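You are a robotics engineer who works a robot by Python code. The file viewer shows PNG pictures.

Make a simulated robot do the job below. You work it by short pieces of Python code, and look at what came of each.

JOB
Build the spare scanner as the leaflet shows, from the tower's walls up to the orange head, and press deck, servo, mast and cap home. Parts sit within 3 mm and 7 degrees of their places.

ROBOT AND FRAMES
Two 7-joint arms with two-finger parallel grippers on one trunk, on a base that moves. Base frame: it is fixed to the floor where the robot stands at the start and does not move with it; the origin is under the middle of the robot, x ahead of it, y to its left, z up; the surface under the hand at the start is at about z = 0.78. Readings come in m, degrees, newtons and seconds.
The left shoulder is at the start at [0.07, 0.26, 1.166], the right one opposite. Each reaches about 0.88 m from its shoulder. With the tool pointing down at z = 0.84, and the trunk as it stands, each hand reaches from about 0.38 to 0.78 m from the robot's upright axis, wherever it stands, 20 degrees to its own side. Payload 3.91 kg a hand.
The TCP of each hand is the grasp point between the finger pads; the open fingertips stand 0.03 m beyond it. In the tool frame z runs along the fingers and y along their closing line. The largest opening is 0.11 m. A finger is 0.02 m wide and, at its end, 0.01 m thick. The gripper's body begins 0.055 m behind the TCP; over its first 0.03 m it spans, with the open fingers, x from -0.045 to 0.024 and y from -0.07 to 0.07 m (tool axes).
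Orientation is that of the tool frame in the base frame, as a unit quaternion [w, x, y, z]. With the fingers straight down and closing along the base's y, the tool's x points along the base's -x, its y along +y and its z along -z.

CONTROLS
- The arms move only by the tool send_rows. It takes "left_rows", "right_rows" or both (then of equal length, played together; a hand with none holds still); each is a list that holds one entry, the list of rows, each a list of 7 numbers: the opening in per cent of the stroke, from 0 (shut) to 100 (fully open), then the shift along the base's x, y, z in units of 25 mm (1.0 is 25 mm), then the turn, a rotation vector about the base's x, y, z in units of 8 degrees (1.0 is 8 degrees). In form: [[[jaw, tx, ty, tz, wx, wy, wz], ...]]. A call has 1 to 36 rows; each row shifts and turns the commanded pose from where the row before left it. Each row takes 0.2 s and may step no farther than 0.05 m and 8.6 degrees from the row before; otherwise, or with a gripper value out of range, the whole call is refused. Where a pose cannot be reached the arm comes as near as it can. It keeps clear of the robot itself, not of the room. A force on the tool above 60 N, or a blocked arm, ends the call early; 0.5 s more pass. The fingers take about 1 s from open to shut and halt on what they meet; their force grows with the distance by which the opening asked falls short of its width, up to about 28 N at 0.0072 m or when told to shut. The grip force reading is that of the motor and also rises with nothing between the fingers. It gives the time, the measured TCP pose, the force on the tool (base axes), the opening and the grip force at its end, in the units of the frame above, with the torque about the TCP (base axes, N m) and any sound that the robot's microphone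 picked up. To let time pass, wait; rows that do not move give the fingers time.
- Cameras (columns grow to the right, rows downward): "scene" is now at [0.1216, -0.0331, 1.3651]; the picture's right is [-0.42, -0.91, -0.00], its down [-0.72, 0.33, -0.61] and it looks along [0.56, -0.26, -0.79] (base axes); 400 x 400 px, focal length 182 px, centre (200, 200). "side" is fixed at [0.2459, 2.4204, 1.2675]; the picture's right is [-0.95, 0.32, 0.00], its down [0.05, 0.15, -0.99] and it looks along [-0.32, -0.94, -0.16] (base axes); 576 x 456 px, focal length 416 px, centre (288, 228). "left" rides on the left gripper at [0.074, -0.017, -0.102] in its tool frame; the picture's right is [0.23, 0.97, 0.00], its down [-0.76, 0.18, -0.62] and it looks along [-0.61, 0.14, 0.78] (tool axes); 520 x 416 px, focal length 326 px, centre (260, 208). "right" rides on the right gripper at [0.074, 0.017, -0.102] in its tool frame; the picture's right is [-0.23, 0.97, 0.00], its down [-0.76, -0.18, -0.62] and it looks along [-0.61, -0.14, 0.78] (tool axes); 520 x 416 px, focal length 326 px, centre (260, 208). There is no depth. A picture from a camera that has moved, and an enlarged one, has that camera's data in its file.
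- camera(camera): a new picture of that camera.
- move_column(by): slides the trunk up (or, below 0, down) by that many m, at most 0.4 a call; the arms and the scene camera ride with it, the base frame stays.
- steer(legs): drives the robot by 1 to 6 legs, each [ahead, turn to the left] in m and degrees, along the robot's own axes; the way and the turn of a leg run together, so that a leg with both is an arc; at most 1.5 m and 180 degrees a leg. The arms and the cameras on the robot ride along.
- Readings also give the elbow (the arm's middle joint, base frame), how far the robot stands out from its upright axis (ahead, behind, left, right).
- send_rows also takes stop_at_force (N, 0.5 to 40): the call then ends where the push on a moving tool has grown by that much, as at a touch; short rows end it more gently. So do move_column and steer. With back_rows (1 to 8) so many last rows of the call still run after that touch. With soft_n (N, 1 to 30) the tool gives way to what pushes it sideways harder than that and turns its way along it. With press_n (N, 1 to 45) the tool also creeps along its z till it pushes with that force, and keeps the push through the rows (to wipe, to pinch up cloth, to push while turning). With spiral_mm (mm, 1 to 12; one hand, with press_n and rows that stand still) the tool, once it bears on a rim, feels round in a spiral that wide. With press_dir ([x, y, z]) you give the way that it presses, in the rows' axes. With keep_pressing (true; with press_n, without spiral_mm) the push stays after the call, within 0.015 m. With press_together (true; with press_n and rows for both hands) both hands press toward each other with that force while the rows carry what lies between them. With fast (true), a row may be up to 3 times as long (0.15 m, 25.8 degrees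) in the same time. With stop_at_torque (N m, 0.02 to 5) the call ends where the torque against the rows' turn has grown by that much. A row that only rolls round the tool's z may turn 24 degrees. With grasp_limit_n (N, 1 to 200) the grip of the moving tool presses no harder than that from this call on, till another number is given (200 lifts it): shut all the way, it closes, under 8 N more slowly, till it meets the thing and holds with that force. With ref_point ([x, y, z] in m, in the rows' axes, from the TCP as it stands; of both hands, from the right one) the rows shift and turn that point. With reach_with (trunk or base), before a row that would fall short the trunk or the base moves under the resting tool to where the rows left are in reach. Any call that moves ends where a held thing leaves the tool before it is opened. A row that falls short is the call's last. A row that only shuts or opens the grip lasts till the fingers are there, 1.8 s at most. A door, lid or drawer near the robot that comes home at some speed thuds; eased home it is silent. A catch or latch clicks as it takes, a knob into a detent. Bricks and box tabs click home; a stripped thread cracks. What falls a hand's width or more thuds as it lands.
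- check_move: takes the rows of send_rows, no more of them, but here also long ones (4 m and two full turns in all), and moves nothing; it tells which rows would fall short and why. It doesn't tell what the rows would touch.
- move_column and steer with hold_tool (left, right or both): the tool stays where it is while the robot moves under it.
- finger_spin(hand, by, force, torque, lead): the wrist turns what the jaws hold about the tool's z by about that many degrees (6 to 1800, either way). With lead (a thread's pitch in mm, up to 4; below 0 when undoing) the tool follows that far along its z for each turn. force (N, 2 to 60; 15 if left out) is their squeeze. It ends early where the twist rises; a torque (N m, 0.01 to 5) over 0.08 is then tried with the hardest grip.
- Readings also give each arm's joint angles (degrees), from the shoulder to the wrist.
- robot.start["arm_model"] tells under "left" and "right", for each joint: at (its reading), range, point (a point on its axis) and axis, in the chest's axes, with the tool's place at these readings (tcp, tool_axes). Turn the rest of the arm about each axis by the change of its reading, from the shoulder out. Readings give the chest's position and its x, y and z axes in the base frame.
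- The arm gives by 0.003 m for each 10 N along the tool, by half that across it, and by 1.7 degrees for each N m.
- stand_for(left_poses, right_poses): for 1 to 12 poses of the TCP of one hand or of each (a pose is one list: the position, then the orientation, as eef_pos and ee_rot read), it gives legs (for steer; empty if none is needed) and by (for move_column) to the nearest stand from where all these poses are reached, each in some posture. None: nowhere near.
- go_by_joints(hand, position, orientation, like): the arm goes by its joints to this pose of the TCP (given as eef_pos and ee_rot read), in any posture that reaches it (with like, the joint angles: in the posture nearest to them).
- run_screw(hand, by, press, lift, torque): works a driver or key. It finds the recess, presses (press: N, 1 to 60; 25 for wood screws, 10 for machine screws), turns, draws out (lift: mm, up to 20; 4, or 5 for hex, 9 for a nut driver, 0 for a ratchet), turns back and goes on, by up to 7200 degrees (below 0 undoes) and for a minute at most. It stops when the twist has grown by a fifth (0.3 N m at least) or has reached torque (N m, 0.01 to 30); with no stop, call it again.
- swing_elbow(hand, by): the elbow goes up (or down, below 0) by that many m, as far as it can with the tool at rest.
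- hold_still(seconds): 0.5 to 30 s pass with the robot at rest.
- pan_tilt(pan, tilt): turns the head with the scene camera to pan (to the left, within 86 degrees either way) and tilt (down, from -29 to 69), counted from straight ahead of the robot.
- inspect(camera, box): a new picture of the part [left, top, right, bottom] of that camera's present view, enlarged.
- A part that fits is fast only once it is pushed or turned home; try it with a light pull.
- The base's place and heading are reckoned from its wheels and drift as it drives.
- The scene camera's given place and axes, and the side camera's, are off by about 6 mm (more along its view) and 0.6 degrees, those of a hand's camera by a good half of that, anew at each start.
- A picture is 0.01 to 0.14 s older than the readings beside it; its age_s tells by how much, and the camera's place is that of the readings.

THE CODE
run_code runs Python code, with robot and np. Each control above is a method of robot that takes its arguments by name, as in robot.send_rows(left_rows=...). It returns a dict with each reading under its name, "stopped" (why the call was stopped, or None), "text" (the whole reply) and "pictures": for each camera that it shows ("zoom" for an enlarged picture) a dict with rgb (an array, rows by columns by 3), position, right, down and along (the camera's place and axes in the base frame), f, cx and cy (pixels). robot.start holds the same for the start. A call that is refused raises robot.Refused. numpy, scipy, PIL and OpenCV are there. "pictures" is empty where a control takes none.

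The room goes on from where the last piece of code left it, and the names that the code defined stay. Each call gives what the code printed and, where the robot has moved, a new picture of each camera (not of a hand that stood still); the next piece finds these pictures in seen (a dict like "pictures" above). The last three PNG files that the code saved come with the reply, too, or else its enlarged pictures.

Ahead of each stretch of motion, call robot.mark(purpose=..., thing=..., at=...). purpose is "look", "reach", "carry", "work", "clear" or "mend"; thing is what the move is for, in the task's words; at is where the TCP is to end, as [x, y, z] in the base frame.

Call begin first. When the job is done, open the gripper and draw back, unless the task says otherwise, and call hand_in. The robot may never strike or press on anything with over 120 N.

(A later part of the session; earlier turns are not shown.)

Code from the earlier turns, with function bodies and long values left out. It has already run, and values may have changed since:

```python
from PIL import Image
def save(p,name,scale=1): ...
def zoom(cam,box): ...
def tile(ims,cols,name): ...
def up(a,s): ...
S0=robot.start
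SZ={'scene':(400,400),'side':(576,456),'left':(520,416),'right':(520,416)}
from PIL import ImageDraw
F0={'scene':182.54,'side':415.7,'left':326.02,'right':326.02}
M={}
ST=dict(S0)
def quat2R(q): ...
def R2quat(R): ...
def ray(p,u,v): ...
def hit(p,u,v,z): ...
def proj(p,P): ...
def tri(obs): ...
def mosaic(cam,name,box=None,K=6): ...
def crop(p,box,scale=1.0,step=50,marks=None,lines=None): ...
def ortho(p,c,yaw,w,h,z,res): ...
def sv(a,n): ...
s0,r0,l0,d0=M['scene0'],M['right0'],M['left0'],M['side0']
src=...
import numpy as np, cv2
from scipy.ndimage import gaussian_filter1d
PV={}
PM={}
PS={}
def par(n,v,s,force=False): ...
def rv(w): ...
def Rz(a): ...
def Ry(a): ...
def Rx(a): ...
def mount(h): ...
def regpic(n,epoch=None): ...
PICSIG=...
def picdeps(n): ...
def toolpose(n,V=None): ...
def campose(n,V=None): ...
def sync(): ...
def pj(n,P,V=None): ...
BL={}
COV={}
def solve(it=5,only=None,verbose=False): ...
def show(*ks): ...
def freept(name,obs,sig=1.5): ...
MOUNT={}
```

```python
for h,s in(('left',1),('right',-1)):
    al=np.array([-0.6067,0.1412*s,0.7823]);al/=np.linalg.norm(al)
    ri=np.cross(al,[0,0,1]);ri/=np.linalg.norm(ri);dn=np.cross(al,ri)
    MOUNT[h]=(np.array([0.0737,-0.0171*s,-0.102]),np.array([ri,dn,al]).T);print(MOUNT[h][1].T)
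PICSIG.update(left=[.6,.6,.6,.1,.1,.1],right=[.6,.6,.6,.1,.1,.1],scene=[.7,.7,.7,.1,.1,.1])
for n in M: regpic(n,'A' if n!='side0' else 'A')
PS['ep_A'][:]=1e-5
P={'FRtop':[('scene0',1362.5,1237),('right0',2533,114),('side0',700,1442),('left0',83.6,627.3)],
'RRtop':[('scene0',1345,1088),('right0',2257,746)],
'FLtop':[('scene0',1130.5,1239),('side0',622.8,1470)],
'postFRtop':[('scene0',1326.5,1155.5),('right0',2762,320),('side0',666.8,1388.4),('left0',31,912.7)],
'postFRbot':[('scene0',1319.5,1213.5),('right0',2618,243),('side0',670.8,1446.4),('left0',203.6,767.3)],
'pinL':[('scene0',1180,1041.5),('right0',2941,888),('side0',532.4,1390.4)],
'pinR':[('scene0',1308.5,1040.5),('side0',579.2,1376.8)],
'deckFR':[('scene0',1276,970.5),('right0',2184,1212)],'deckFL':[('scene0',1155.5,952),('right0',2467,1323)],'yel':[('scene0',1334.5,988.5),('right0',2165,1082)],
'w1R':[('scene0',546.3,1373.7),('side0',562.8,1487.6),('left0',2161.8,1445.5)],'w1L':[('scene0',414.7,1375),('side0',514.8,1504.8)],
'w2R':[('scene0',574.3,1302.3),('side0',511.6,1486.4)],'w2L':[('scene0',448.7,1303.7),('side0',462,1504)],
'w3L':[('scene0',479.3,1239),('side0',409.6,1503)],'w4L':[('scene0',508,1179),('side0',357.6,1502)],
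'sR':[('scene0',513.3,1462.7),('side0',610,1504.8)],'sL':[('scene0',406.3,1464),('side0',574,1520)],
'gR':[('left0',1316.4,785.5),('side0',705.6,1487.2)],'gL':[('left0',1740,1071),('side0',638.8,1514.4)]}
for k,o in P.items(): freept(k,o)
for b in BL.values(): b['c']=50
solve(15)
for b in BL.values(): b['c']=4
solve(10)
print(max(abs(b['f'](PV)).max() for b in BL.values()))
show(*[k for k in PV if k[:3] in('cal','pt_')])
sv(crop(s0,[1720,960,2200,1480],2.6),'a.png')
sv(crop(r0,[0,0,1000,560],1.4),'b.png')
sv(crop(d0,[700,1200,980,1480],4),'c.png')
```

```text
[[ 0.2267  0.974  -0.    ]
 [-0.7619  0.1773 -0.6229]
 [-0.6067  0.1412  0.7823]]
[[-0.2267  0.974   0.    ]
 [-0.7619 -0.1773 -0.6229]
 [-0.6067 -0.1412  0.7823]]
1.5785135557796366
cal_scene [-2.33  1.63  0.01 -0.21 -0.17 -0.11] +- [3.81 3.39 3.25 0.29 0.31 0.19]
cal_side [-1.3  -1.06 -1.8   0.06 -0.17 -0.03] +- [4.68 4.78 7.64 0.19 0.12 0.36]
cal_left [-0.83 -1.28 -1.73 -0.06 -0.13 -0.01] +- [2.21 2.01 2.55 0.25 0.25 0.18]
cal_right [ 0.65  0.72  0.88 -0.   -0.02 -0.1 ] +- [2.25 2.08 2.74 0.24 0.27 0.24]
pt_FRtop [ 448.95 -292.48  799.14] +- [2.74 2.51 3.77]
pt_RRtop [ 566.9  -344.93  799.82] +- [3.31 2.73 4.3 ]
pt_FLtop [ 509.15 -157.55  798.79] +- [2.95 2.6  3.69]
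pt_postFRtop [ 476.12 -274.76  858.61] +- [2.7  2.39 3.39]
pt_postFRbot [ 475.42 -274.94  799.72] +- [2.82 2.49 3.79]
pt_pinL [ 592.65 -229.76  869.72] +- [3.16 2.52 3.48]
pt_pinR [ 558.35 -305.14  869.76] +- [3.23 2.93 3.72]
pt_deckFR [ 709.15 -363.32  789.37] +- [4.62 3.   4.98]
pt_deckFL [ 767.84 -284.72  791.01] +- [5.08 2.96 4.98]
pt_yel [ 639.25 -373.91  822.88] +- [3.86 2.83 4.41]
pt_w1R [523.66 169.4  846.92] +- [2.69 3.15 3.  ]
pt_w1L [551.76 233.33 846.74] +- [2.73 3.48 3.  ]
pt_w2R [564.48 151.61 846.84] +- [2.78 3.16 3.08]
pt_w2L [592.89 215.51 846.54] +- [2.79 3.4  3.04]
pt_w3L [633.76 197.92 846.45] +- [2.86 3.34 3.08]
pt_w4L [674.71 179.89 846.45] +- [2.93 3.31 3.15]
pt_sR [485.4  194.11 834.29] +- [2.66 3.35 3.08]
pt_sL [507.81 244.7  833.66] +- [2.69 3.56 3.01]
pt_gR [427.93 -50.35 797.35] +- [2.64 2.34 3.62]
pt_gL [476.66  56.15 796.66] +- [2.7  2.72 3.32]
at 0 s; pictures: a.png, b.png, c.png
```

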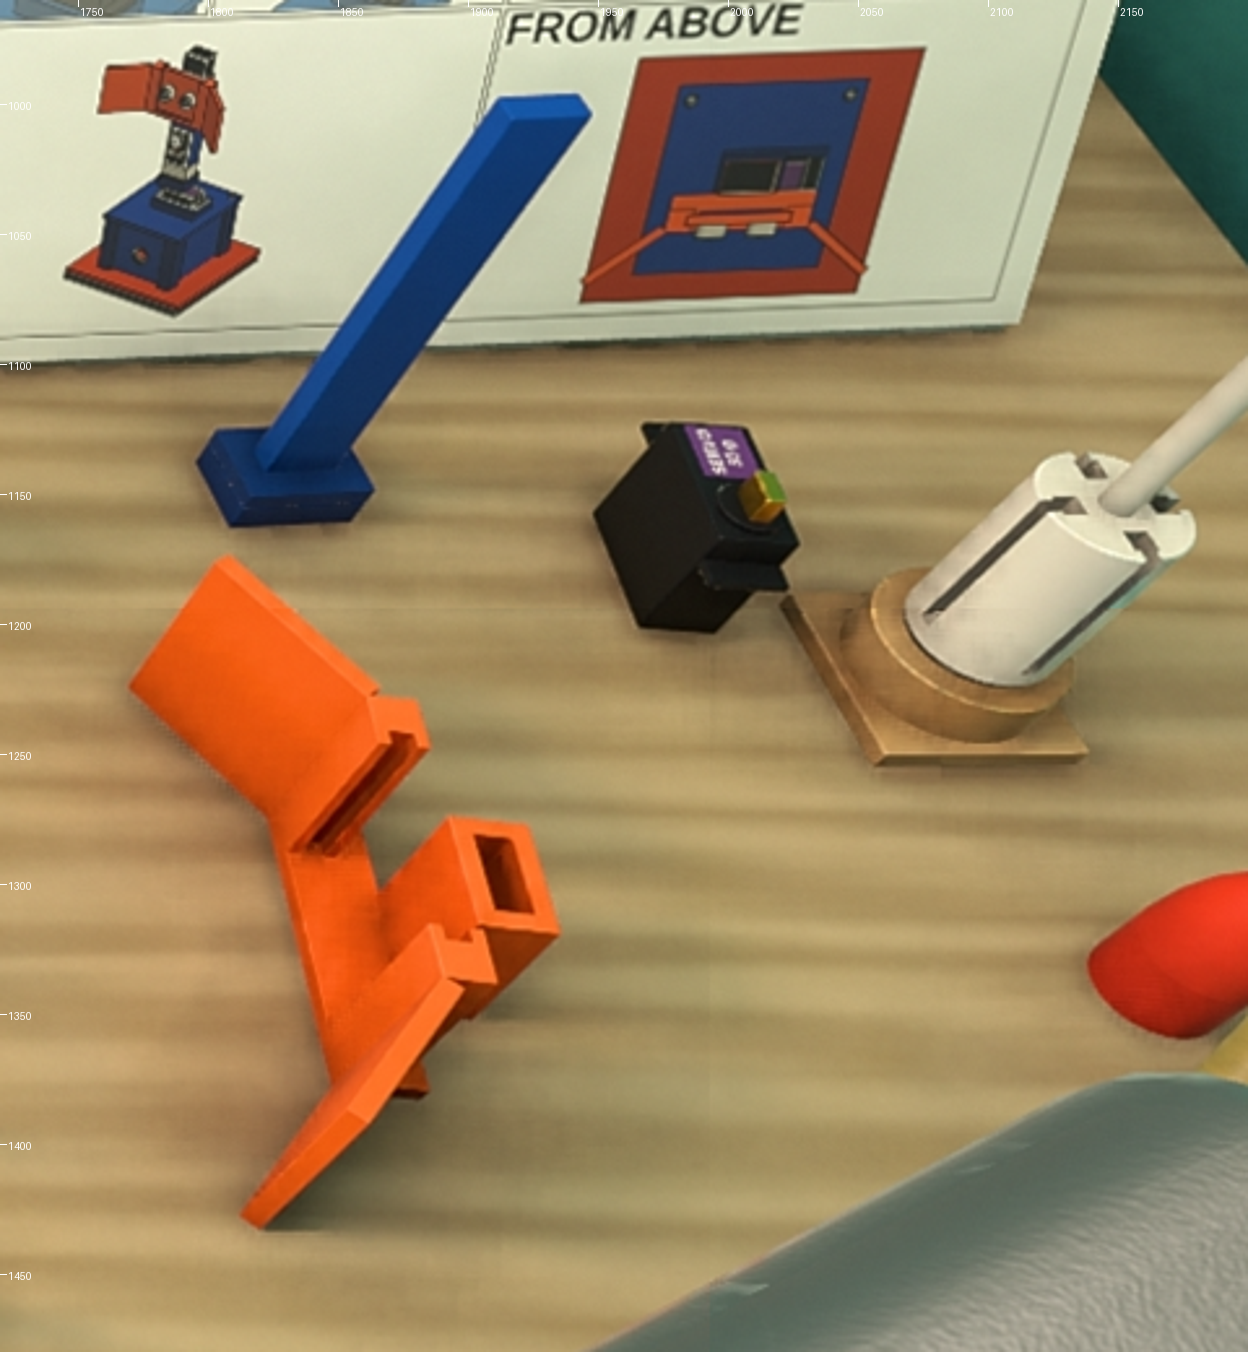

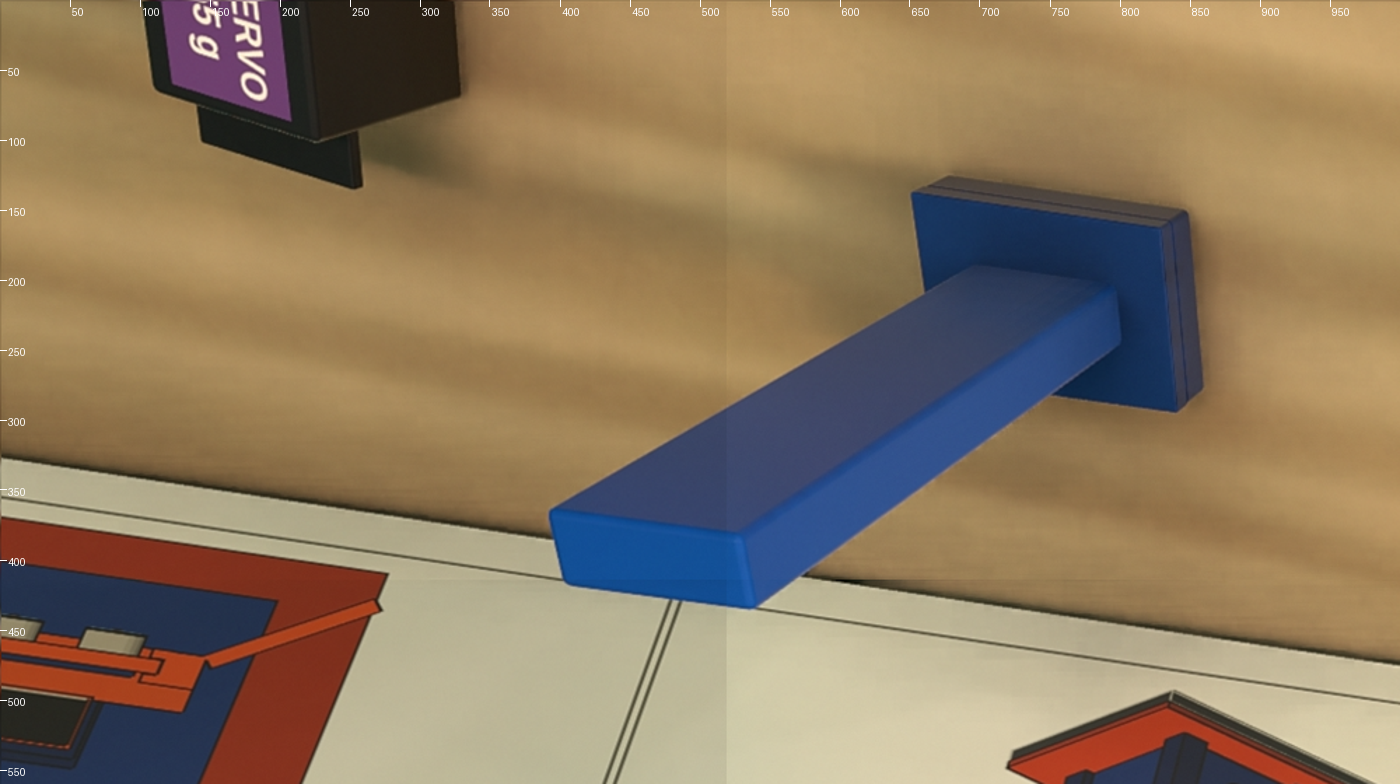

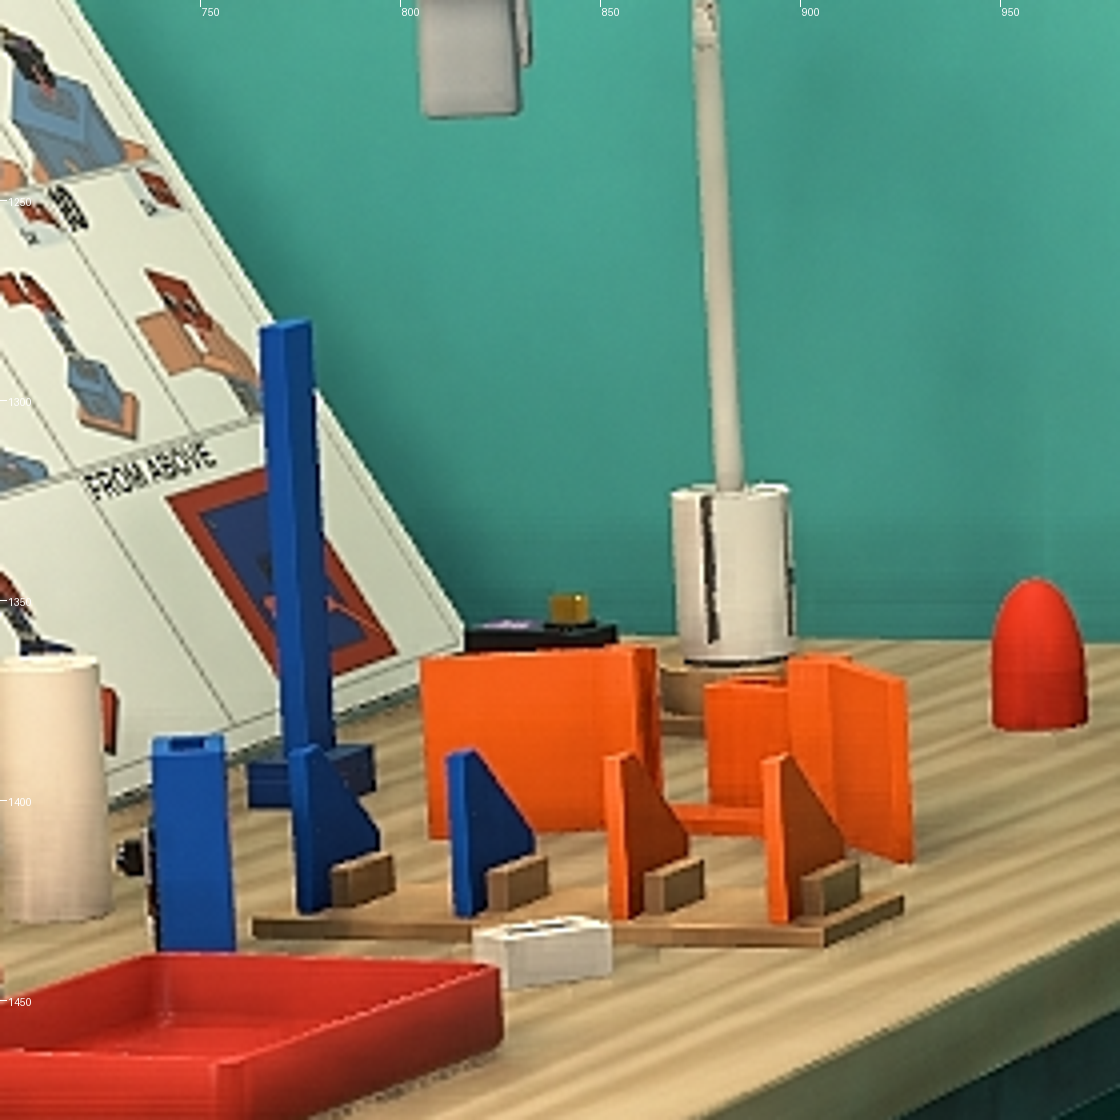

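```python
src2=r'''
def B(x0,x1,y0,y1,z0,z1,yaw=0,kind=0,grp=0):
    return [(x0+x1)/2,(y0+y1)/2,(z0+z1)/2,abs(x1-x0)/2,abs(y1-y0)/2,abs(z1-z0)/2,yaw,kind,grp]
# kind 0 box, 1 cylinder (top rim), 2 ring only, 3 occluder only
def tube(ox,oy,ix,iy,z0,z1,cx=0,cy=0):
    return [B(cx-ox/2,cx-ix/2,cy-oy/2,cy+oy/2,z0,z1),B(cx+ix/2,cx+ox/2,cy-oy/2,cy+oy/2,z0,z1),B(cx-ix/2,cx+ix/2,cy-oy/2,cy-iy/2,z0,z1),B(cx-ix/2,cx+ix/2,cy+iy/2,cy+oy/2,z0,z1)]
MODEL={};OBJ={}
def boxes(m,V=None): return np.array(MODEL[m]((V or PV)['dim_'+m]))
def local(bx,idx,uvw):
    b=bx[idx];q=b[:,3:6]*uvw;a=np.radians(b[:,6]);c,s=np.cos(a),np.sin(a)
    return b[:,:3]+np.stack([c*q[:,0]-s*q[:,1],s*q[:,0]+c*q[:,1],q[:,2]],1)
def occ(bx,P,grp=None):
    o=np.zeros(len(P),bool)
    for b in bx:
        if b[7]==2 or (grp is not None and b[8]!=grp): continue
        q=(P-b[:3])@Rz(b[6]);o|=(abs(q)<=b[3:6]+1e-6).all(1)
    return o
def samples(m,step=2.):
    bx=boxes(m);I=[];U=[];D=[]
    for i,b in enumerate(bx):
        if b[7]==3: continue
        R=Rz(b[6])
        if b[7] in(1,2):
            for a in np.arange(16)/16*2*np.pi: I.append(i);U.append([np.cos(a),np.sin(a),1]);D.append([-np.sin(a),np.cos(a),0])
            continue
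        for ax in range(3):
            L=2*b[3+ax]
            if L<1.5: continue
            n=int(np.clip(round(L/step),1,12));ts=(np.arange(n)+.5)/n*2-1;o=[k for k in range(3) if k!=ax]
            for s1 in(-1,1):
                for s2 in(-1,1):
                    u=np.zeros((n,3));u[:,ax]=ts;u[:,o[0]]=s1;u[:,o[1]]=s2
                    P=local(bx,np.full(n,i),u);c=np.zeros(n,int);c2=np.zeros(n,int)
                    for a in(-1,1):
                        for e in(-1,1): Q=P+0.1*(a*R[:,o[0]]+e*R[:,o[1]]);c+=occ(bx,Q,b[8]);c2+=occ(bx,Q)
                    for k in np.where((c==1)&(c2<4))[0]: I.append(i);U.append(u[k]);D.append(R[:,ax])
    return np.array(I),np.array(U),np.array(D)
def p6(v): return rv(np.array([v[4],v[5],0]))@Rz(v[3]),v[:3]/1000
FLIP=np.diag([-1.,1,-1])
def addobj(name,m,pose,sig=(20,20,20,10,.05,.05),held=None,R0=None):
    par('o_'+name,list(pose)+[0]*(6-len(pose)),sig,True);OBJ[name]=dict(m=m,held=held,R0=FLIP if R0 is None else R0)
def opose(name,pic=None,V=None):
    V=V or PV;o=OBJ[name];R,t=p6(V['o_'+name])
    if o['held']:
        Rt,tt=toolpose(M[pic].get('hand_'+o['held'],pic),V);Rt=Rt@o['R0'];return Rt@R,tt+Rt@t
    return R,t
def gripboxes(gap):
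    g=gap*500;o=[]
    for s in(-1,1): o+=[B(-11,11,s*(g-.3),s*(g+11),8,31),B(-12,12,s*(g-.3),s*(g+19),-20,10),B(-13,13,s*(g-.3),s*(g+25),-60,-20)]
    return np.array(o+[B(-45,26.5,-80,80,-95,-54),B(-40,40,-60,60,-300,-90)])
def hidden(bx,R,t,P,C,sh=0.08):
    P=(P-t)@R*1000;C=(C-t)@R*1000;h=np.zeros(len(P),bool)
    for b in bx:
        if b[7]==2: continue
        Q=Rz(b[6]);p=(P-b[:3])@Q;d=(C-b[:3])@Q-p;d[abs(d)<1e-9]=1e-9;e=np.maximum(b[3:6]-sh,1e-3)
        t1=(-e-p)/d;t2=(e-p)/d;a=np.minimum(t1,t2).max(1);z=np.maximum(t1,t2).min(1);h|=(a<z)&(z>0)&(a<1)
    return h
def visible(pic,name,others=(),step=2.):
    p=M[pic];m=OBJ[name]['m'];I,U,D=samples(m,step);bx=boxes(m);R,t=opose(name,pic)
    P=local(bx,I,U)/1000@R.T+t;Rc,C=campose(pic);h=hidden(bx,R,t,P,C)|(((P-C)@Rc)[:,2]<0.02)
    for o in others:
        if o!=name: h|=hidden(boxes(OBJ[o]['m']),*opose(o,pic),P,C)
    if p['cam'] in MOUNT: h|=hidden(gripboxes(p['st'][p['cam']+'_finger_gap'])[:7],*toolpose(pic),P,C,0)
    else:
        for hd in MOUNT: h|=hidden(np.vstack([gripboxes(p['st'][hd+'_finger_gap']),[B(45,105,-45,45,-135,-75)]]),quat2R(p['st'][hd+'_ee_rot']),np.array(p['st'][hd+'_eef_pos']),P,C,-3)
    q=pj(pic,P);tg=pj(pic,P+D@R.T*1e-4)-q;ln=np.linalg.norm(tg,axis=1);tg/=ln[:,None]+1e-12
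    bb=np.array(p.get('box',[0,0,*SZ[p['cam']]]))*6
    ok=~h&(q[:,0]>bb[0]+12)&(q[:,1]>bb[1]+12)&(q[:,0]<bb[2]-12)&(q[:,1]<bb[3]-12)
    return I[ok],U[ok],q[ok],tg[ok]
def edges(pic,name,rng=8,others=(),thr=4.,sig=1.2,keep=None):
    p=M[pic];I,U,q,tg=visible(pic,name,others);m=OBJ[name]['m']
    if keep is not None and len(I):
        k=keep(local(boxes(m),I,U));I,U,q,tg=I[k],U[k],q[k],tg[k]
    if len(I)==0: BL.pop(('e',name,pic),None);return 0
    nr=np.stack([-tg[:,1],tg[:,0]],1);s=np.arange(-rng-3,rng+3.01,.5);a=np.arange(-2,2.1)
    G=(q[:,None,None]+s[None,:,None,None]*nr[:,None,None]+a[None,None,:,None]*tg[:,None,None]-.5).astype(np.float32).reshape(len(q),-1,2)
    pr=cv2.remap(p['rgb'],G[...,0],G[...,1],cv2.INTER_LINEAR).reshape(len(q),len(s),len(a),3).astype(float).mean(2)
    g3=gaussian_filter1d(pr,1.6,axis=1,order=1)*2;g=np.sqrt((g3**2).sum(2)*.35+(g3@[.3,.59,.11])**2*2)
    pk=np.zeros_like(g,bool);pk[:,1:-1]=(g[:,1:-1]>=g[:,:-2])&(g[:,1:-1]>g[:,2:]);pk&=(abs(s)<=rng)&(g>thr)
    sc=np.where(pk,np.sqrt(g)*np.exp(-.5*(s/(rng*.7))**2),0);k=sc.argmax(1);ok=sc.max(1)>0;r=np.arange(len(q));k=np.clip(k,1,len(s)-2)
    y0,y1,y2=g[r,k-1],g[r,k],g[r,k+1];of=s[k]+.25*(y0-y2)/np.minimum(y0-2*y1+y2,-1e-9)
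    qm=(q+of[:,None]*nr)[ok];I,U,nr=I[ok],U[ok],nr[ok]
    def f(V):
        R,t=opose(name,pic,V);return ((pj(pic,local(boxes(m,V),I,U)/1000@R.T+t,V)-qm)*nr).sum(1)
    dp=picdeps(pic)+['o_'+name,'dim_'+m]
    if OBJ[name]['held'] and 'hand_'+OBJ[name]['held'] in p: dp+=['pic_'+p['hand_'+OBJ[name]['held']]]
    BL[('e',name,pic)]=dict(deps=dp,f=f,sig=sig*max(1,np.sqrt(ok.sum()/60)),c=max(1.,rng/4),q=qm)
    return ok.sum()
def fit(pairs,rngs=(16,8,4,3),others=(),only=None,**kw):
    for rg in rngs:
        for pic,name in pairs: edges(pic,name,rg if M[pic]['cam'] in MOUNT else max(2,rg/2),others or [n for p_,n in pairs if p_==pic],**kw)
        solve(4,only)
    for pic,name in pairs:
        b=BL.get(('e',name,pic))
        if b and len(b['q']): r=b['f'](PV);print(' ',pic,name,len(r),'med %.2f'%np.median(abs(r)),'in %.2f'%np.mean(abs(r)<1.5))
def over(pic,names,size=700,pad=25,box=None,others=()):
    L=[];Q=[]
    for n in names:
        I,U,q,tg=visible(pic,n,list(names)+list(others),1.);Q.append(q)
        L+=[(a-t*1.2,a+t*1.2) for a,t in zip(q,tg)]
    if box is None:
        Q=np.vstack(Q);box=[*(Q.min(0)-pad),*(Q.max(0)+pad)]
    sc=size/max(box[2]-box[0],box[3]-box[1])
    return crop(M[pic],box,sc,50 if sc>1 else 100,lines=L)
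def click(pic,name,pts,sig=2.):
    X=np.array([p[0] for p in pts],float)/1000;uv=np.array([p[1] for p in pts],float)
    def f(V):
        R,t=opose(name,pic,V);return (pj(pic,X@R.T+t,V)-uv).ravel()
    BL[('c',name,pic)]=dict(deps=picdeps(pic)+['o_'+name],f=f,sig=sig,c=1000.)
def tie(key,deps,f,sig): BL[('t',key)]=dict(deps=deps,f=lambda V:np.atleast_1d(f(V))/sig,sig=1.,c=1000.)
'''
exec(src2)
def m_base(d):
    W,Dp,px,s,h,g,gd,pin,ph,cy=d;o=[B(-W/2,W/2,cy-Dp/2,cy+Dp/2,-4,0,grp=1)]
    for sx in(-1,1):
        for sy in(-1,1):
            a,b=px-s/2,px+s/2;g0,g1=px-g/2,px+g/2;e=a+gd
            for x0,x1,y0,y1 in((e,b,e,b),(a,e,g1,b),(g1,b,a,e),(a,g0,a,g0)):
                o.append(B(sx*x0,sx*x1,sy*y0,sy*y1,0,h))
        o.append(B(sx*pin-3,sx*pin+3,pin-3,pin+3,h,h+ph,kind=3,grp=2))
    return o
MODEL['base']=m_base;par('dim_base',[150,130,39,16,60,6,4.5,42,11,0],[3,3,2,1,2,1,1,1e-5,1e-5,1])
MODEL['wall']=lambda d:[B(-d[0]/2,d[0]/2,-d[1]/2,d[1]/2,-d[2],0),B(-28,28,-10,10,-d[2]-1,-d[2]-.5,kind=3,grp=1)];par('dim_wall',[70,5,59],[2,1,2])
MODEL['rwall']=lambda d:MODEL['wall'](d)
def m_rack(d):
    W,L0,L1,w,t,h,g,sp=d;o=[B(-W/2,W/2,L0,L1,-4,0,grp=1)]
    for k in range(5):
        for s in(-1,1): o.append(B(-w/2,w/2,k*sp+s*g/2,k*sp+s*(g/2+t),0,h,kind=3))
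    return o
MODEL['rack']=m_rack;par('dim_rack',[80,-20,200,56,6,10,5.6,45],[3,3,3]+[1e-5]*5)
YAW=-114.
c=(PV['pt_FLtop']+PV['pt_RRtop'])/2
addobj('base','base',[*c,YAW])
ex=Rz(YAW)[:,0];ey=Rz(YAW)[:,1]
for k in(1,2,3,4): addobj('w%d'%k,'wall',[*(PV['pt_w%dL'%k]+35*ex+2.5*ey),YAW],sig=(20,20,20,10,.3,.3))
addobj('rack','rack',[*(PV['pt_w1L']+35*ex-42.5*ey-[0,0,59]),YAW])
pairs=[(p,'base') for p in M]+[(p,'w%d'%k) for p in('scene0','side0','left0') for k in(1,2,3,4)]
fit(pairs,(8,5,3,3),others=['rack','w1','w2','w3','w4'])
show(*[k for k in PV if k[:2] in('ca','o_','di')])
tile([over(p,['base'],650) for p in M],2,'a.png')
tile([over(p,['w1','w2','w3','w4','rack'],650) for p in('scene0','side0','left0')],2,'b.png')
```

```text
scene0 base 363 med 0.55 in 0.95
  side0 base 501 med 0.28 in 0.96
  left0 base 64 med 0.64 in 0.91
  right0 base 284 med 0.43 in 0.85
  scene0 w1 25 med 0.08 in 1.00
  scene0 w2 7 med 0.08 in 1.00
  side0 w1 62 med 0.16 in 0.95
  side0 w2 55 med 0.16 in 1.00
  side0 w3 55 med 0.24 in 1.00
  side0 w4 55 med 0.18 in 0.98
  left0 w1 43 med 0.18 in 1.00
  left0 w2 39 med 0.22 in 1.00
  left0 w3 10 med 0.71 in 0.90
cal_scene [-2.54 -2.08 -2.47 -0.42 -0.18 -0.2 ] +- [2.88 2.52 2.69 0.2  0.22 0.14]
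cal_side [-0.56 -0.57 -2.26  0.08 -0.23 -0.11] +- [4.49 4.35 7.15 0.11 0.11 0.18]
cal_left [-1.77 -1.6  -2.88 -0.27 -0.09 -0.03] +- [1.89 1.76 2.29 0.16 0.16 0.14]
cal_right [ 1.62 -0.15  1.69 -0.23 -0.27 -0.02] +- [2.04 1.87 2.41 0.13 0.16 0.16]
dim_base [150.57 129.81  39.86  15.79  59.34   5.54   4.15  42.    11.    -0.37] +- [0.6  0.67 0.15 0.09 0.29 0.15 0.25 0.   0.   0.25]
dim_wall [70.06  4.66 59.01] +- [0.42 0.08 2.  ]
dim_rack [ 80.  -20.  200.   56.    6.   10.    5.6  45. ] +- [3. 3. 3. 0. 0. 0. 0. 0.]
o_base [ 540.63 -251.77  798.76 -114.01   -0.      0.  ] +- [2.25 1.93 2.67 0.15 0.05 0.05]
o_w1 [ 541.47  202.6   846.07 -113.94   -0.     -0.  ] +- [2.12 2.32 2.28 0.23 0.19 0.22]
o_w2 [ 582.57  184.66  846.23 -113.78    0.03    0.07] +- [2.17 2.28 2.3  0.25 0.2  0.23]
o_w3 [ 623.61  166.31  846.37 -113.92    0.06    0.02] +- [2.22 2.29 2.33 0.59 0.27 0.27]
o_w4 [ 664.99  146.86  846.09 -113.77    0.01    0.03] +- [ 4.15 18.89  4.23  0.67  0.27  0.27]
o_rack [ 498.7   218.64  787.74 -114.      0.      0.  ] +- [20.   20.   20.   10.    0.05  0.05]
at 0 s; pictures: a.png, b.png
```

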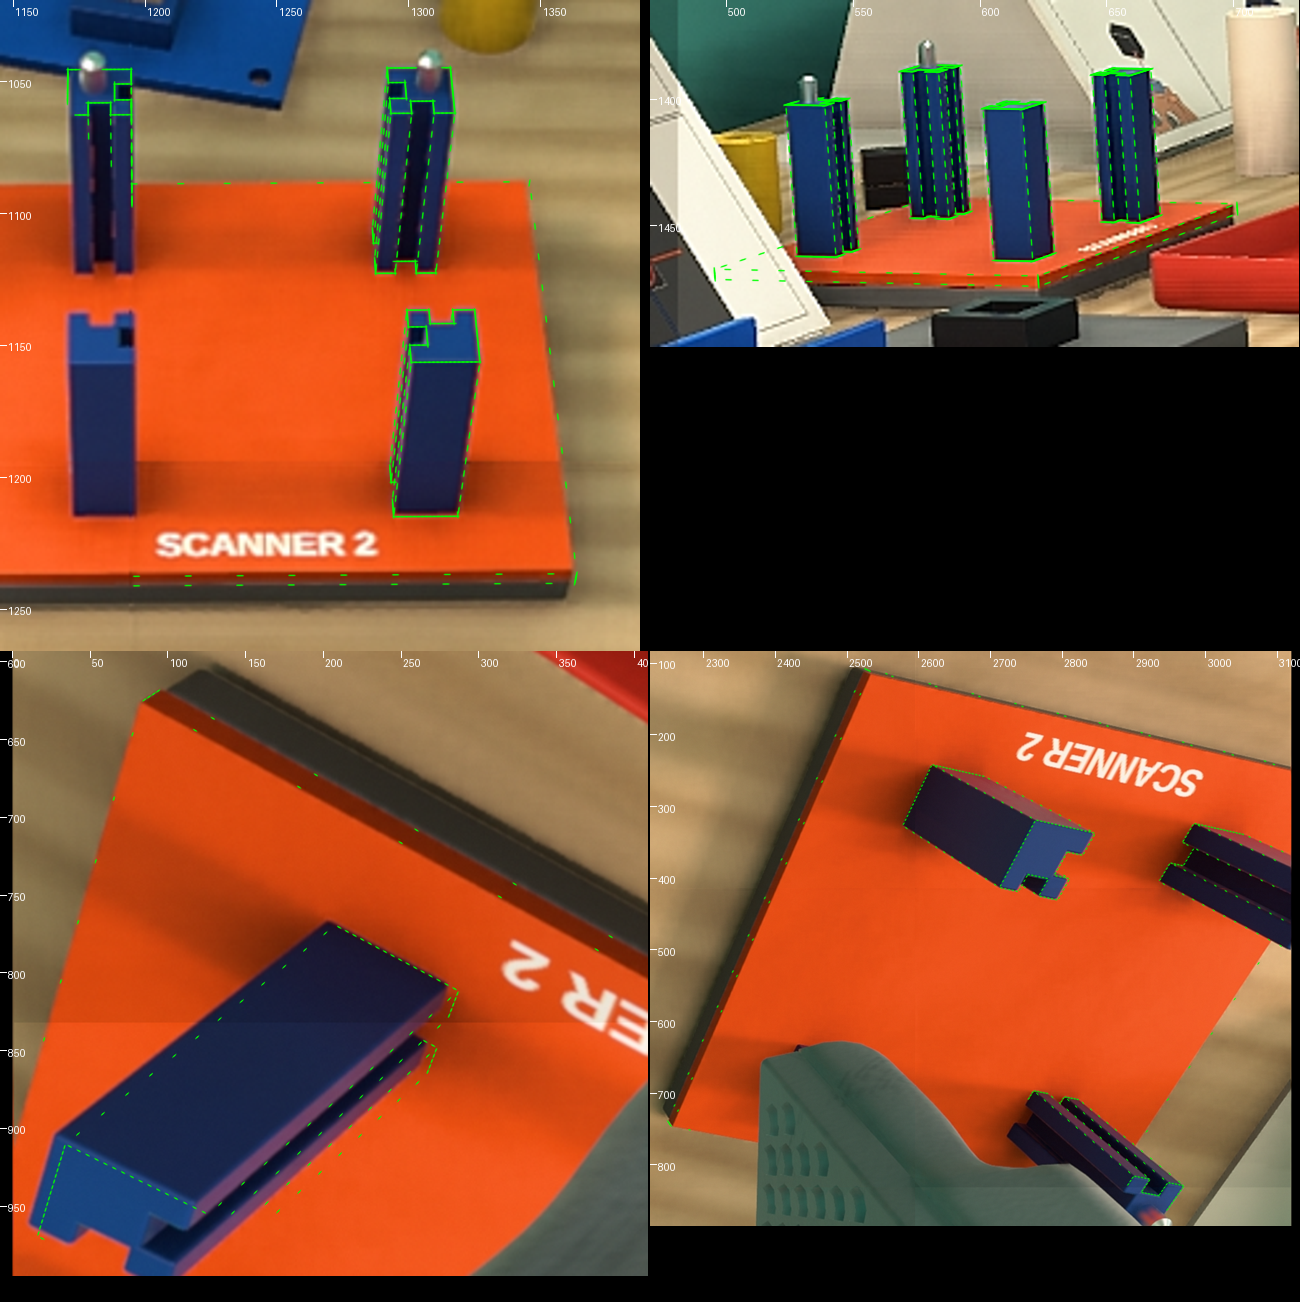

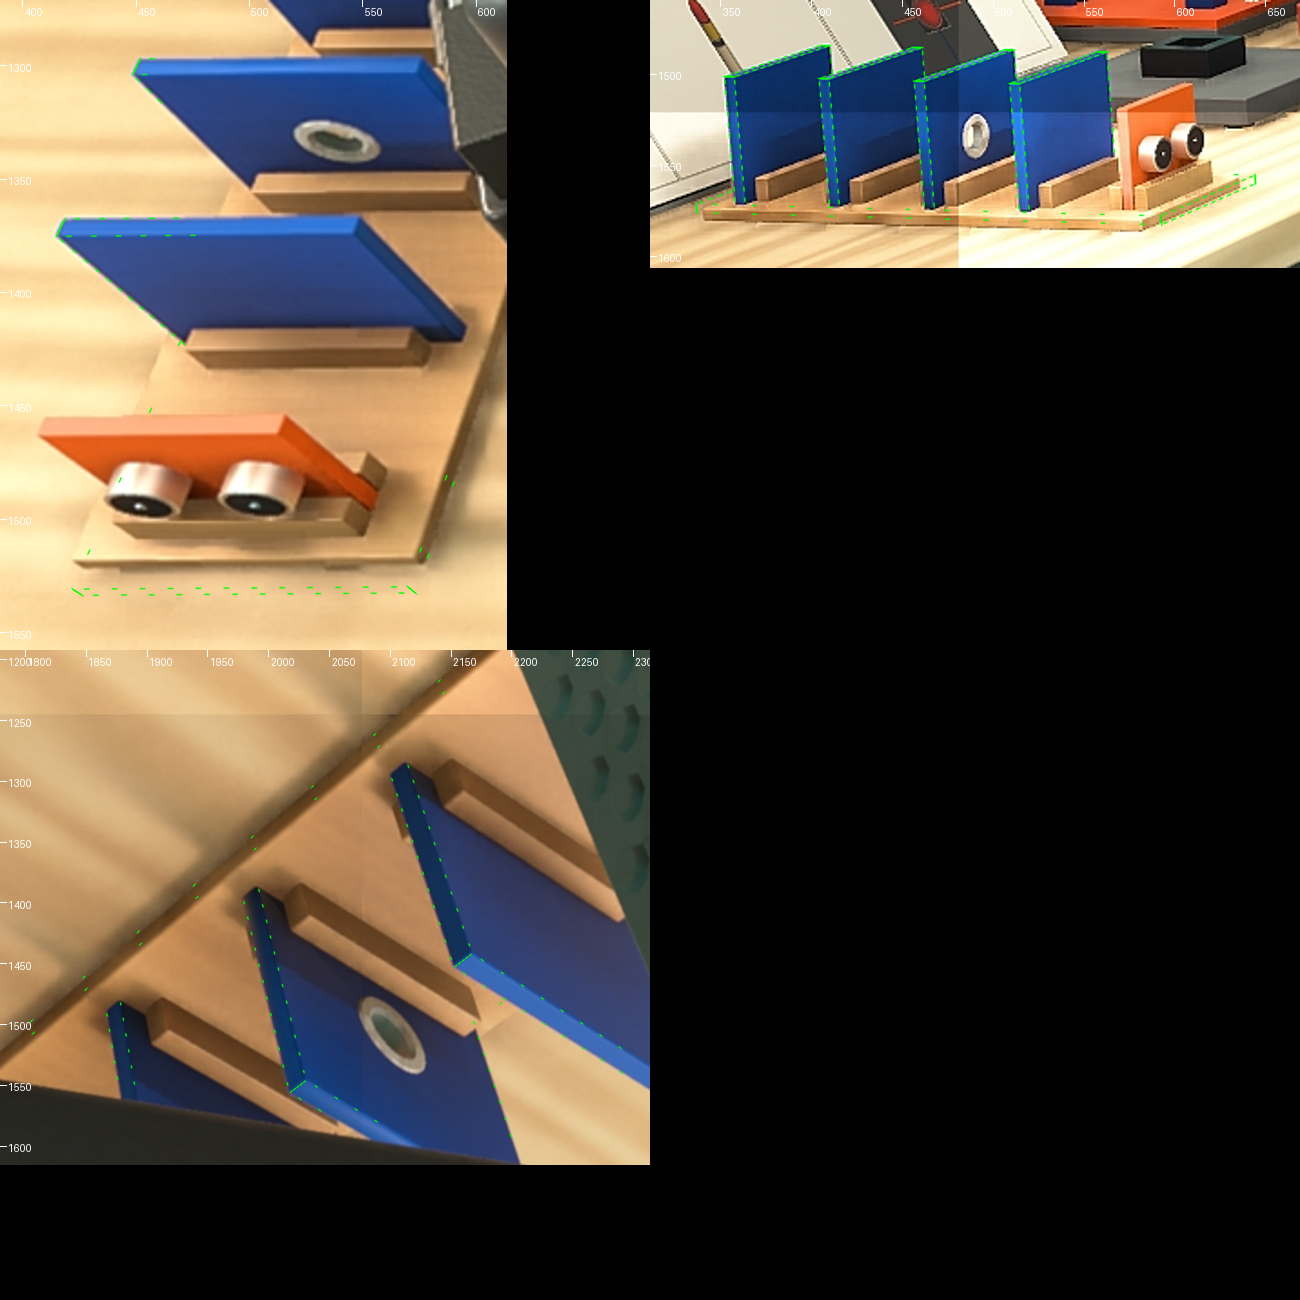

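```python
par('dim_base',[150,130,40,16,60,5.8,4.2,42,11,0],[.3,.3,.03,.3,.3,.5,.5,1e-5,1e-5,1e-5],True)
pairs=[(p,'base') for p in M]
click('left0','base',[((48,-48,60),(31,906)),((48,-48,0),(203.6,767.3)),((32,-48,0),(279,808))],.5);solve(5);BL.pop(('c','base','left0'))
BL.pop(('pt','postFRtop','left0'))
fit(pairs,(8,5,3))
def m_deck(d):
    W,t,ox,oy,ix,iy,h,cx,hp,hr=d
    return tube(W,W,0,0,-t,0)[:0]+[B(-W/2,cx-ix/2,-W/2,W/2,-t,0,grp=1),B(cx+ix/2,W/2,-W/2,W/2,-t,0,grp=1),B(cx-ix/2,cx+ix/2,-W/2,-iy/2,-t,0,grp=1),B(cx-ix/2,cx+ix/2,iy/2,W/2,-t,0,grp=1)]+tube(ox,oy,ix,iy,0,h,cx)+[B(s*hp-hr,s*hp+hr,hp-hr,hp+hr,-1,0.01,kind=2) for s in(-1,1)]
MODEL['deck']=m_deck;par('dim_deck',[96,4,51,31,41,21,10,10,42.5,3.2],[1,1,3,3,2,2,3,3,1,.5])
def m_servo(d):
    L,W,H,TL,tz,tt,sx,sw,sh,TW=d
    return [B(-L/2,L/2,-W/2,W/2,-H,0),B(-TL/2,TL/2,-TW/2,TW/2,-tz-tt,-tz),B(sx-sw/2,sx+sw/2,-sw/2,sw/2,1,sh,grp=1)]
MODEL['servo']=m_servo;par('dim_servo',[40,20,38,54,8,2.5,-10,7,9,19],[1,1,3,2,2,.7,1,1,2,1])
MODEL['mast']=lambda d:[B(-d[0]/2,d[0]/2,-d[1]/2,d[1]/2,-d[2],0),B(-d[3]/2,d[3]/2,-d[4]/2,d[4]/2,-d[2]-d[5],-d[2],grp=1)];par('dim_mast',[20,8,130,32,24,12],[1,1,15,3,3,3])
MODEL['spacer']=lambda d:tube(*d[:4],-d[4],0);par('dim_spacer',[28,16,21,9,12],[2,2,2,2,3])
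MODEL['sleeve']=lambda d:tube(*d[:4],-d[4],0)+[B(-12,12,-d[1]/2-2,-d[1]/2,-d[4]+1,-15,kind=3),B(-5,5,-d[1]/2-10,-d[1]/2,-29,-19,kind=3)];par('dim_sleeve',[28,16,21,9,50],[2,2,2,2,6])
MODEL['cap']=lambda d:[B(-d[0]/2,d[0]/2,-d[1]/2,d[1]/2,-d[2],0)];par('dim_cap',[28,16,22],[3,3,4])
def m_head(d):
    ox,oy,ix,iy,h,u0,u1,uy,ud,uh,g,gd,fl,wa,wl,wt=d
    o=tube(ox,oy,ix,iy,0,h)+[B(-u1,u1,uy-ud/2,-oy/2,0,fl)]
    for s in(-1,1):
        o+=[B(s*(u0+gd),s*u1,uy-ud/2,uy+ud/2,fl,uh),B(s*u0,s*(u0+gd),uy-ud/2,uy-g/2,fl,uh),B(s*u0,s*(u0+gd),uy+g/2,uy+ud/2,fl,uh)]
        cx,cy=s*(u1+wl/2*np.cos(np.radians(wa))),uy-ud/2-wl/2*np.sin(np.radians(wa))+wt
        o.append(B(cx-wl/2,cx+wl/2,cy-1.5,cy+1.5,0,uh,yaw=-s*wa,kind=3))
    return o
MODEL['head']=m_head;par('dim_head',[28,16,21,9,40,24,34,-19,12,48,5.5,4,6,35,42,2],[2,2,2,2,6,3,3,4,2,6,1,1,3,8,6,2])
def m_sensor(d):
    W,t,H=d;return [B(-W/2,W/2,-t/2,t/2,-H,0)]+[B(s*13-8,s*13+8,-t/2-11,-t/2,-29,-13,kind=3) for s in(-1,1)]
MODEL['sensor']=m_sensor;par('dim_sensor',[55,4.7,47],[2,1,3])
def clickd(pic,name,pts,sig=1.5):
    uv=np.array([p[1] for p in pts],float);m=OBJ[name]['m'];I=np.array([p[0][0] for p in pts]);U=np.array([p[0][1:] for p in pts],float)
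    def f(V):
        R,t=opose(name,pic,V);return (pj(pic,local(boxes(m,V),I,U)/1000@R.T+t,V)-uv).ravel()
    BL[('c',name,pic)]=dict(deps=picdeps(pic)+['o_'+name,'dim_'+m],f=f,sig=sig,c=1000.)
A=lambda x,y:(1080+x/2,900+y/2); Bq=lambda x,y:(1720+x/2.6,960+y/2.6); Cq=lambda x,y:(x/1.4,y/1.4)
par('table',[784],[5])
big=(100,100,100,60,.03,.03)
addobj('deck','deck',[700,-295,789,145],big)
clickd('scene0','deck',[((0,-1,1,1),(1276,970.5)),((0,-1,-1,1),(1155.5,952)),((1,1,1,1),(1252,1057)),((1,1,-1,1),(1123.5,1037)),((4,-1,-1,1),A(217,149)),((4,-1,1,1),A(291,158)),((5,1,1,1),A(262,259)),((5,1,-1,1),A(183,247))])
clickd('right0','deck',[((0,-1,1,1),(2184,1212)),((0,-1,-1,1),(2467,1323)),((4,-1,1,1),(2370,1193)),((4,-1,-1,1),(2458,1229))])
tie('deck',['o_deck','dim_deck','table'],lambda V:V['o_deck'][2]-V['dim_deck'][1]-V['table'][0],.1)
addobj('servo','servo',[330,-710,822,-20],big)
clickd('scene0','servo',[((0,1,1,1),Bq(680,424)),((0,1,-1,1),Bq(747,427)),((0,-1,-1,1),Bq(799,543)),((0,-1,1,1),Bq(722,541)),((0,1,1,-1),Bq(594,514)),((0,-1,1,-1),Bq(640,629)),((0,-1,-1,-1),Bq(716,633))])
clickd('right0','servo',[((0,1,1,1),Cq(318,142)),((0,1,-1,1),Cq(154,92)),((0,1,1,-1),Cq(461,96)),((1,1,1,1),Cq(355,189)),((1,1,-1,1),Cq(201,141))])
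tie('servo',['o_servo','dim_servo','table'],lambda V:V['o_servo'][2]-V['dim_servo'][2]-V['table'][0],.1)
addobj('mast','mast',[390,-640,925,-110],big)
clickd('scene0','mast',[((0,-1,1,1),Bq(498,97)),((0,1,1,1),Bq(578,94)),((0,1,-1,1),Bq(593,115)),((0,-1,-1,1),Bq(513,119)),((1,-1,1,1),Bq(216,431)),((1,-1,-1,-1),Bq(231,527)),((1,1,-1,-1),Bq(352,521)),((1,-1,1,-1),Bq(197,463))])
clickd('right0','mast',[((0,1,-1,1),Cq(549,511)),((0,-1,-1,1),Cq(743,534)),((0,-1,1,1),Cq(755,609)),((0,1,1,1),Cq(565,583)),((1,1,-1,1),Cq(911,193)),((1,-1,-1,1),Cq(1162,227)),((1,-1,1,1),Cq(1177,412)),((1,1,-1,-1),Cq(949,176)),((1,-1,-1,-1),Cq(1188,211)),((1,-1,1,-1),Cq(1203,389))])
tie('mast',['o_mast','dim_mast','table'],lambda V:V['o_mast'][2]-V['dim_mast'][2]-V['dim_mast'][5]-V['table'][0],.1)
addobj('spacer','spacer',[324,-325,796,-155],big)
clickd('scene0','spacer',[((0,-1,1,1),A(832,926)),((1,1,1,1),A(922,981)),((1,1,-1,1),A(891,1022)),((0,-1,-1,1),A(801,966)),((1,1,-1,-1),A(884,1041)),((0,-1,-1,-1),A(796,985))])
tie('spacer',['o_spacer','dim_spacer','table'],lambda V:V['o_spacer'][2]-V['dim_spacer'][4]-V['table'][0],.1)
addobj('sleeve','sleeve',[410,-365,834,95],big)
clickd('scene0','sleeve',[((1,1,1,1),A(805,662)),((1,1,-1,1),A(772,622)),((0,-1,-1,1),A(850,588)),((0,-1,1,1),A(885,628)),((1,1,1,-1),A(767,773)),((1,1,-1,-1),A(735,735)),((0,-1,1,-1),A(842,740))])
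tie('sleeve',['o_sleeve','dim_sleeve','table'],lambda V:V['o_sleeve'][2]-V['dim_sleeve'][4]-V['table'][0],.1)
addobj('cap','cap',[598,-435,806,-170],big)
clickd('scene0','cap',[((0,-1,1,1),A(679,234)),((0,1,1,1),A(728,274)),((0,1,-1,1),A(697,292)),((0,-1,-1,1),A(648,251)),((0,1,-1,-1),A(689,333)),((0,1,1,-1),A(719,316)),((0,-1,-1,-1),A(641,291))])
clickd('right0','cap',[((0,1,-1,1),(1948,848)),((0,1,1,1),(1888,869)),((0,-1,1,1),(1920,961)),((0,-1,-1,1),(1980,939))])
tie('cap',['o_cap','dim_cap','table'],lambda V:V['o_cap'][2]-V['dim_cap'][2]-V['table'][0],.1)
addobj('head','head',[260,-570,784,150],big)
clickd('scene0','head',[((0,-1,-1,1),Bq(450,817)),((0,-1,1,1),Bq(528,825)),((1,1,1,1),Bq(560,933)),((1,1,-1,1),Bq(478,923)),((5,-1,-1,1),Bq(368,696)),((5,-1,1,1),Bq(417,700)),((7,1,1,1),Bq(430,745)),((6,1,-1,1),Bq(379,742)),((10,-1,-1,1),Bq(430,926)),((11,-1,1,1),Bq(484,930)),((9,1,1,1),Bq(497,982)),((9,1,-1,1),Bq(446,978)),((8,-1,0,1),Bq(225,557)),((8,-1,-1,-1),Bq(129,688)),((12,1,0,1),Bq(355,1115)),((12,1,0,-1),Bq(250,1222)),((4,1,1,-1),Bq(420,1099))])
tie('head',['o_head','table'],lambda V:V['o_head'][2]-V['table'][0],.1)
addobj('sensor','sensor',[*((PV['pt_sL']+PV['pt_sR'])/2+2.3*ey),YAW],(20,20,20,10,.3,.3))
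solve(15)
for k,b in BL.items():
    if k[0]=='c': print(k,np.round(abs(b['f'](PV)).max(),1))
pp=['deck','servo','mast','spacer','sleeve','cap','head']
fit([('scene0',n) for n in pp+['sensor']]+[('right0',n) for n in('deck','servo','mast','cap')]+[('side0','sensor')],(8,5,3),others=['rack','base'])
show(*[k for k in PV if k[:2] in('ca','o_','di','ta')])
tile([over('scene0',[n],440) for n in pp]+[over('right0',[n],440) for n in('deck','servo','mast','cap')]+[over('side0',['head','servo','spacer','sleeve'],440)],3,'a.png')
```

```text
scene0 base 459 med 0.30 in 0.98
  side0 base 498 med 0.21 in 0.97
  left0 base 85 med 0.17 in 1.00
  right0 base 230 med 0.39 in 0.91
('c', 'deck', 'scene0') 1.1
('c', 'deck', 'right0') 1.4
('c', 'servo', 'scene0') 3.3
('c', 'servo', 'right0') 0.8
('c', 'mast', 'scene0') 0.6
('c', 'mast', 'right0') 1.4
('c', 'spacer', 'scene0') 1.1
('c', 'sleeve', 'scene0') 0.6
('c', 'cap', 'scene0') 0.8
('c', 'cap', 'right0') 0.8
('c', 'head', 'scene0') 1.1
  scene0 deck 331 med 0.25 in 0.98
  scene0 servo 139 med 0.32 in 0.92
  scene0 mast 155 med 0.18 in 0.97
  scene0 spacer 131 med 0.27 in 0.99
  scene0 sleeve 134 med 0.12 in 0.99
  scene0 cap 91 med 0.25 in 0.96
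  scene0 head 258 med 0.18 in 1.00
  scene0 sensor 53 med 0.14 in 1.00
  right0 deck 145 med 0.12 in 1.00
  right0 servo 46 med 0.22 in 0.98
  right0 mast 152 med 0.50 in 0.93
  right0 cap 94 med 0.38 in 0.91
  side0 sensor 54 med 0.20 in 0.98
cal_scene [ 0.07 -2.84 -5.02 -0.6  -0.2  -0.21] +- [2.11 2.   2.26 0.14 0.15 0.13]
cal_side [ 0.21 -1.98 -4.12  0.01 -0.21 -0.14] +- [4.32 4.24 5.9  0.1  0.1  0.17]
cal_left [ 0.3   0.35 -3.52  0.15 -0.26 -0.  ] +- [1.81 1.7  2.13 0.14 0.15 0.13]
cal_right [-0.3  -0.69  3.38 -0.21 -0.35 -0.23] +- [1.78 1.79 2.22 0.1  0.13 0.13]
dim_base [149.84 130.31  39.99  15.68  59.83   5.67   4.02  42.    11.     0.  ] +- [0.19 0.2  0.03 0.05 0.16 0.14 0.21 0.   0.   0.  ]
dim_wall [70.05  4.67 59.01] +- [0.39 0.08 2.  ]
dim_rack [ 80.  -20.  200.   56.    6.   10.    5.6  45. ] +- [3. 3. 3. 0. 0. 0. 0. 0.]
o_base [ 540.02 -254.76  795.49 -113.9    -0.      0.01] +- [1.97 1.81 1.97 0.13 0.05 0.04]
o_w1 [ 540.74  203.32  844.29 -113.94    0.02    0.05] +- [1.89 1.95 1.85 0.22 0.18 0.22]
o_w2 [ 581.83  185.17  844.35 -113.86    0.06    0.06] +- [1.9  1.95 1.86 0.24 0.19 0.23]
o_w3 [ 622.93  166.69  844.43 -113.98    0.06    0.02] +- [1.93 2.   1.89 0.59 0.27 0.27]
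o_w4 [ 664.41  146.86  844.05 -113.83    0.02    0.03] +- [ 3.95 18.88  4.    0.67  0.27  0.27]
o_rack [ 498.7   218.64  787.74 -114.      0.      0.  ] +- [20.   20.   20.   10.    0.05  0.05]
dim_deck [99.35  4.45 55.52 29.5  40.94 20.74 10.87 10.04 41.86  3.33] +- [0.24 0.21 0.54 0.23 0.59 0.4  0.2  0.32 0.18 0.14]
dim_servo [ 39.17  19.41  36.98  53.5    8.07   2.34 -10.36   6.99   8.82  18.71] +- [0.29 0.14 0.24 0.35 0.23 0.33 0.44 0.47 0.65 0.2 ]
dim_mast [ 19.35   7.56 125.65  33.53  23.65  13.16] +- [0.14 0.1  0.32 0.15 0.13 0.26]
dim_spacer [29.69 17.64 20.5   8.2  13.1 ] +- [0.29 0.4  0.61 0.49 0.57]
dim_sleeve [29.49 17.42 20.39  8.54 60.84] +- [0.4  0.31 0.76 0.53 0.56]
dim_cap [26.77 15.42 22.72] +- [0.18 0.09 0.33]
dim_head [ 29.26  17.53  20.67   8.56  39.3   24.7   38.24 -21.93  11.39  51.35   5.47   3.78   4.35  36.22  46.15   1.66] +- [0.53 0.41 1.01 0.65 0.62 0.28 0.31 0.3  0.33 0.57 0.52 0.7  0.91 2.   1.27 1.9 ]
dim_sensor [55.41  4.73 47.  ] +- [0.44 0.19 3.  ]
table [780.22] +- [2.02]
o_deck [ 703.04 -297.97  784.68  142.8     0.     -0.  ] +- [2.06 1.95 2.03 0.17 0.03 0.03]
o_servo [ 327.15 -707.52  817.2   -30.24   -0.      0.  ] +- [2.32 1.97 2.02 0.31 0.03 0.03]
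o_mast [ 389.91 -636.24  919.05 -110.34    0.     -0.01] +- [2.24 1.9  1.97 0.22 0.03 0.03]
o_spacer [ 320.64 -323.21  793.32 -152.22    0.     -0.  ] +- [1.98 1.78 2.09 0.74 0.03 0.03]
o_sleeve [ 406.56 -356.44  841.06   92.09   -0.      0.  ] +- [2.02 1.79 2.04 0.71 0.03 0.03]
o_cap [ 589.24 -426.64  802.94 -169.43   -0.      0.  ] +- [2.09 1.87 2.01 0.26 0.03 0.03]
o_head [ 263.07 -561.46  780.23  147.42   -0.      0.  ] +- [2.18 1.92 2.03 0.27 0.03 0.03]
o_sensor [ 499.6   221.29  831.77 -113.86    0.     -0.13] +- [1.89 1.98 1.85 0.3  0.25 0.27]
at 0 s; pictures: a.png
```

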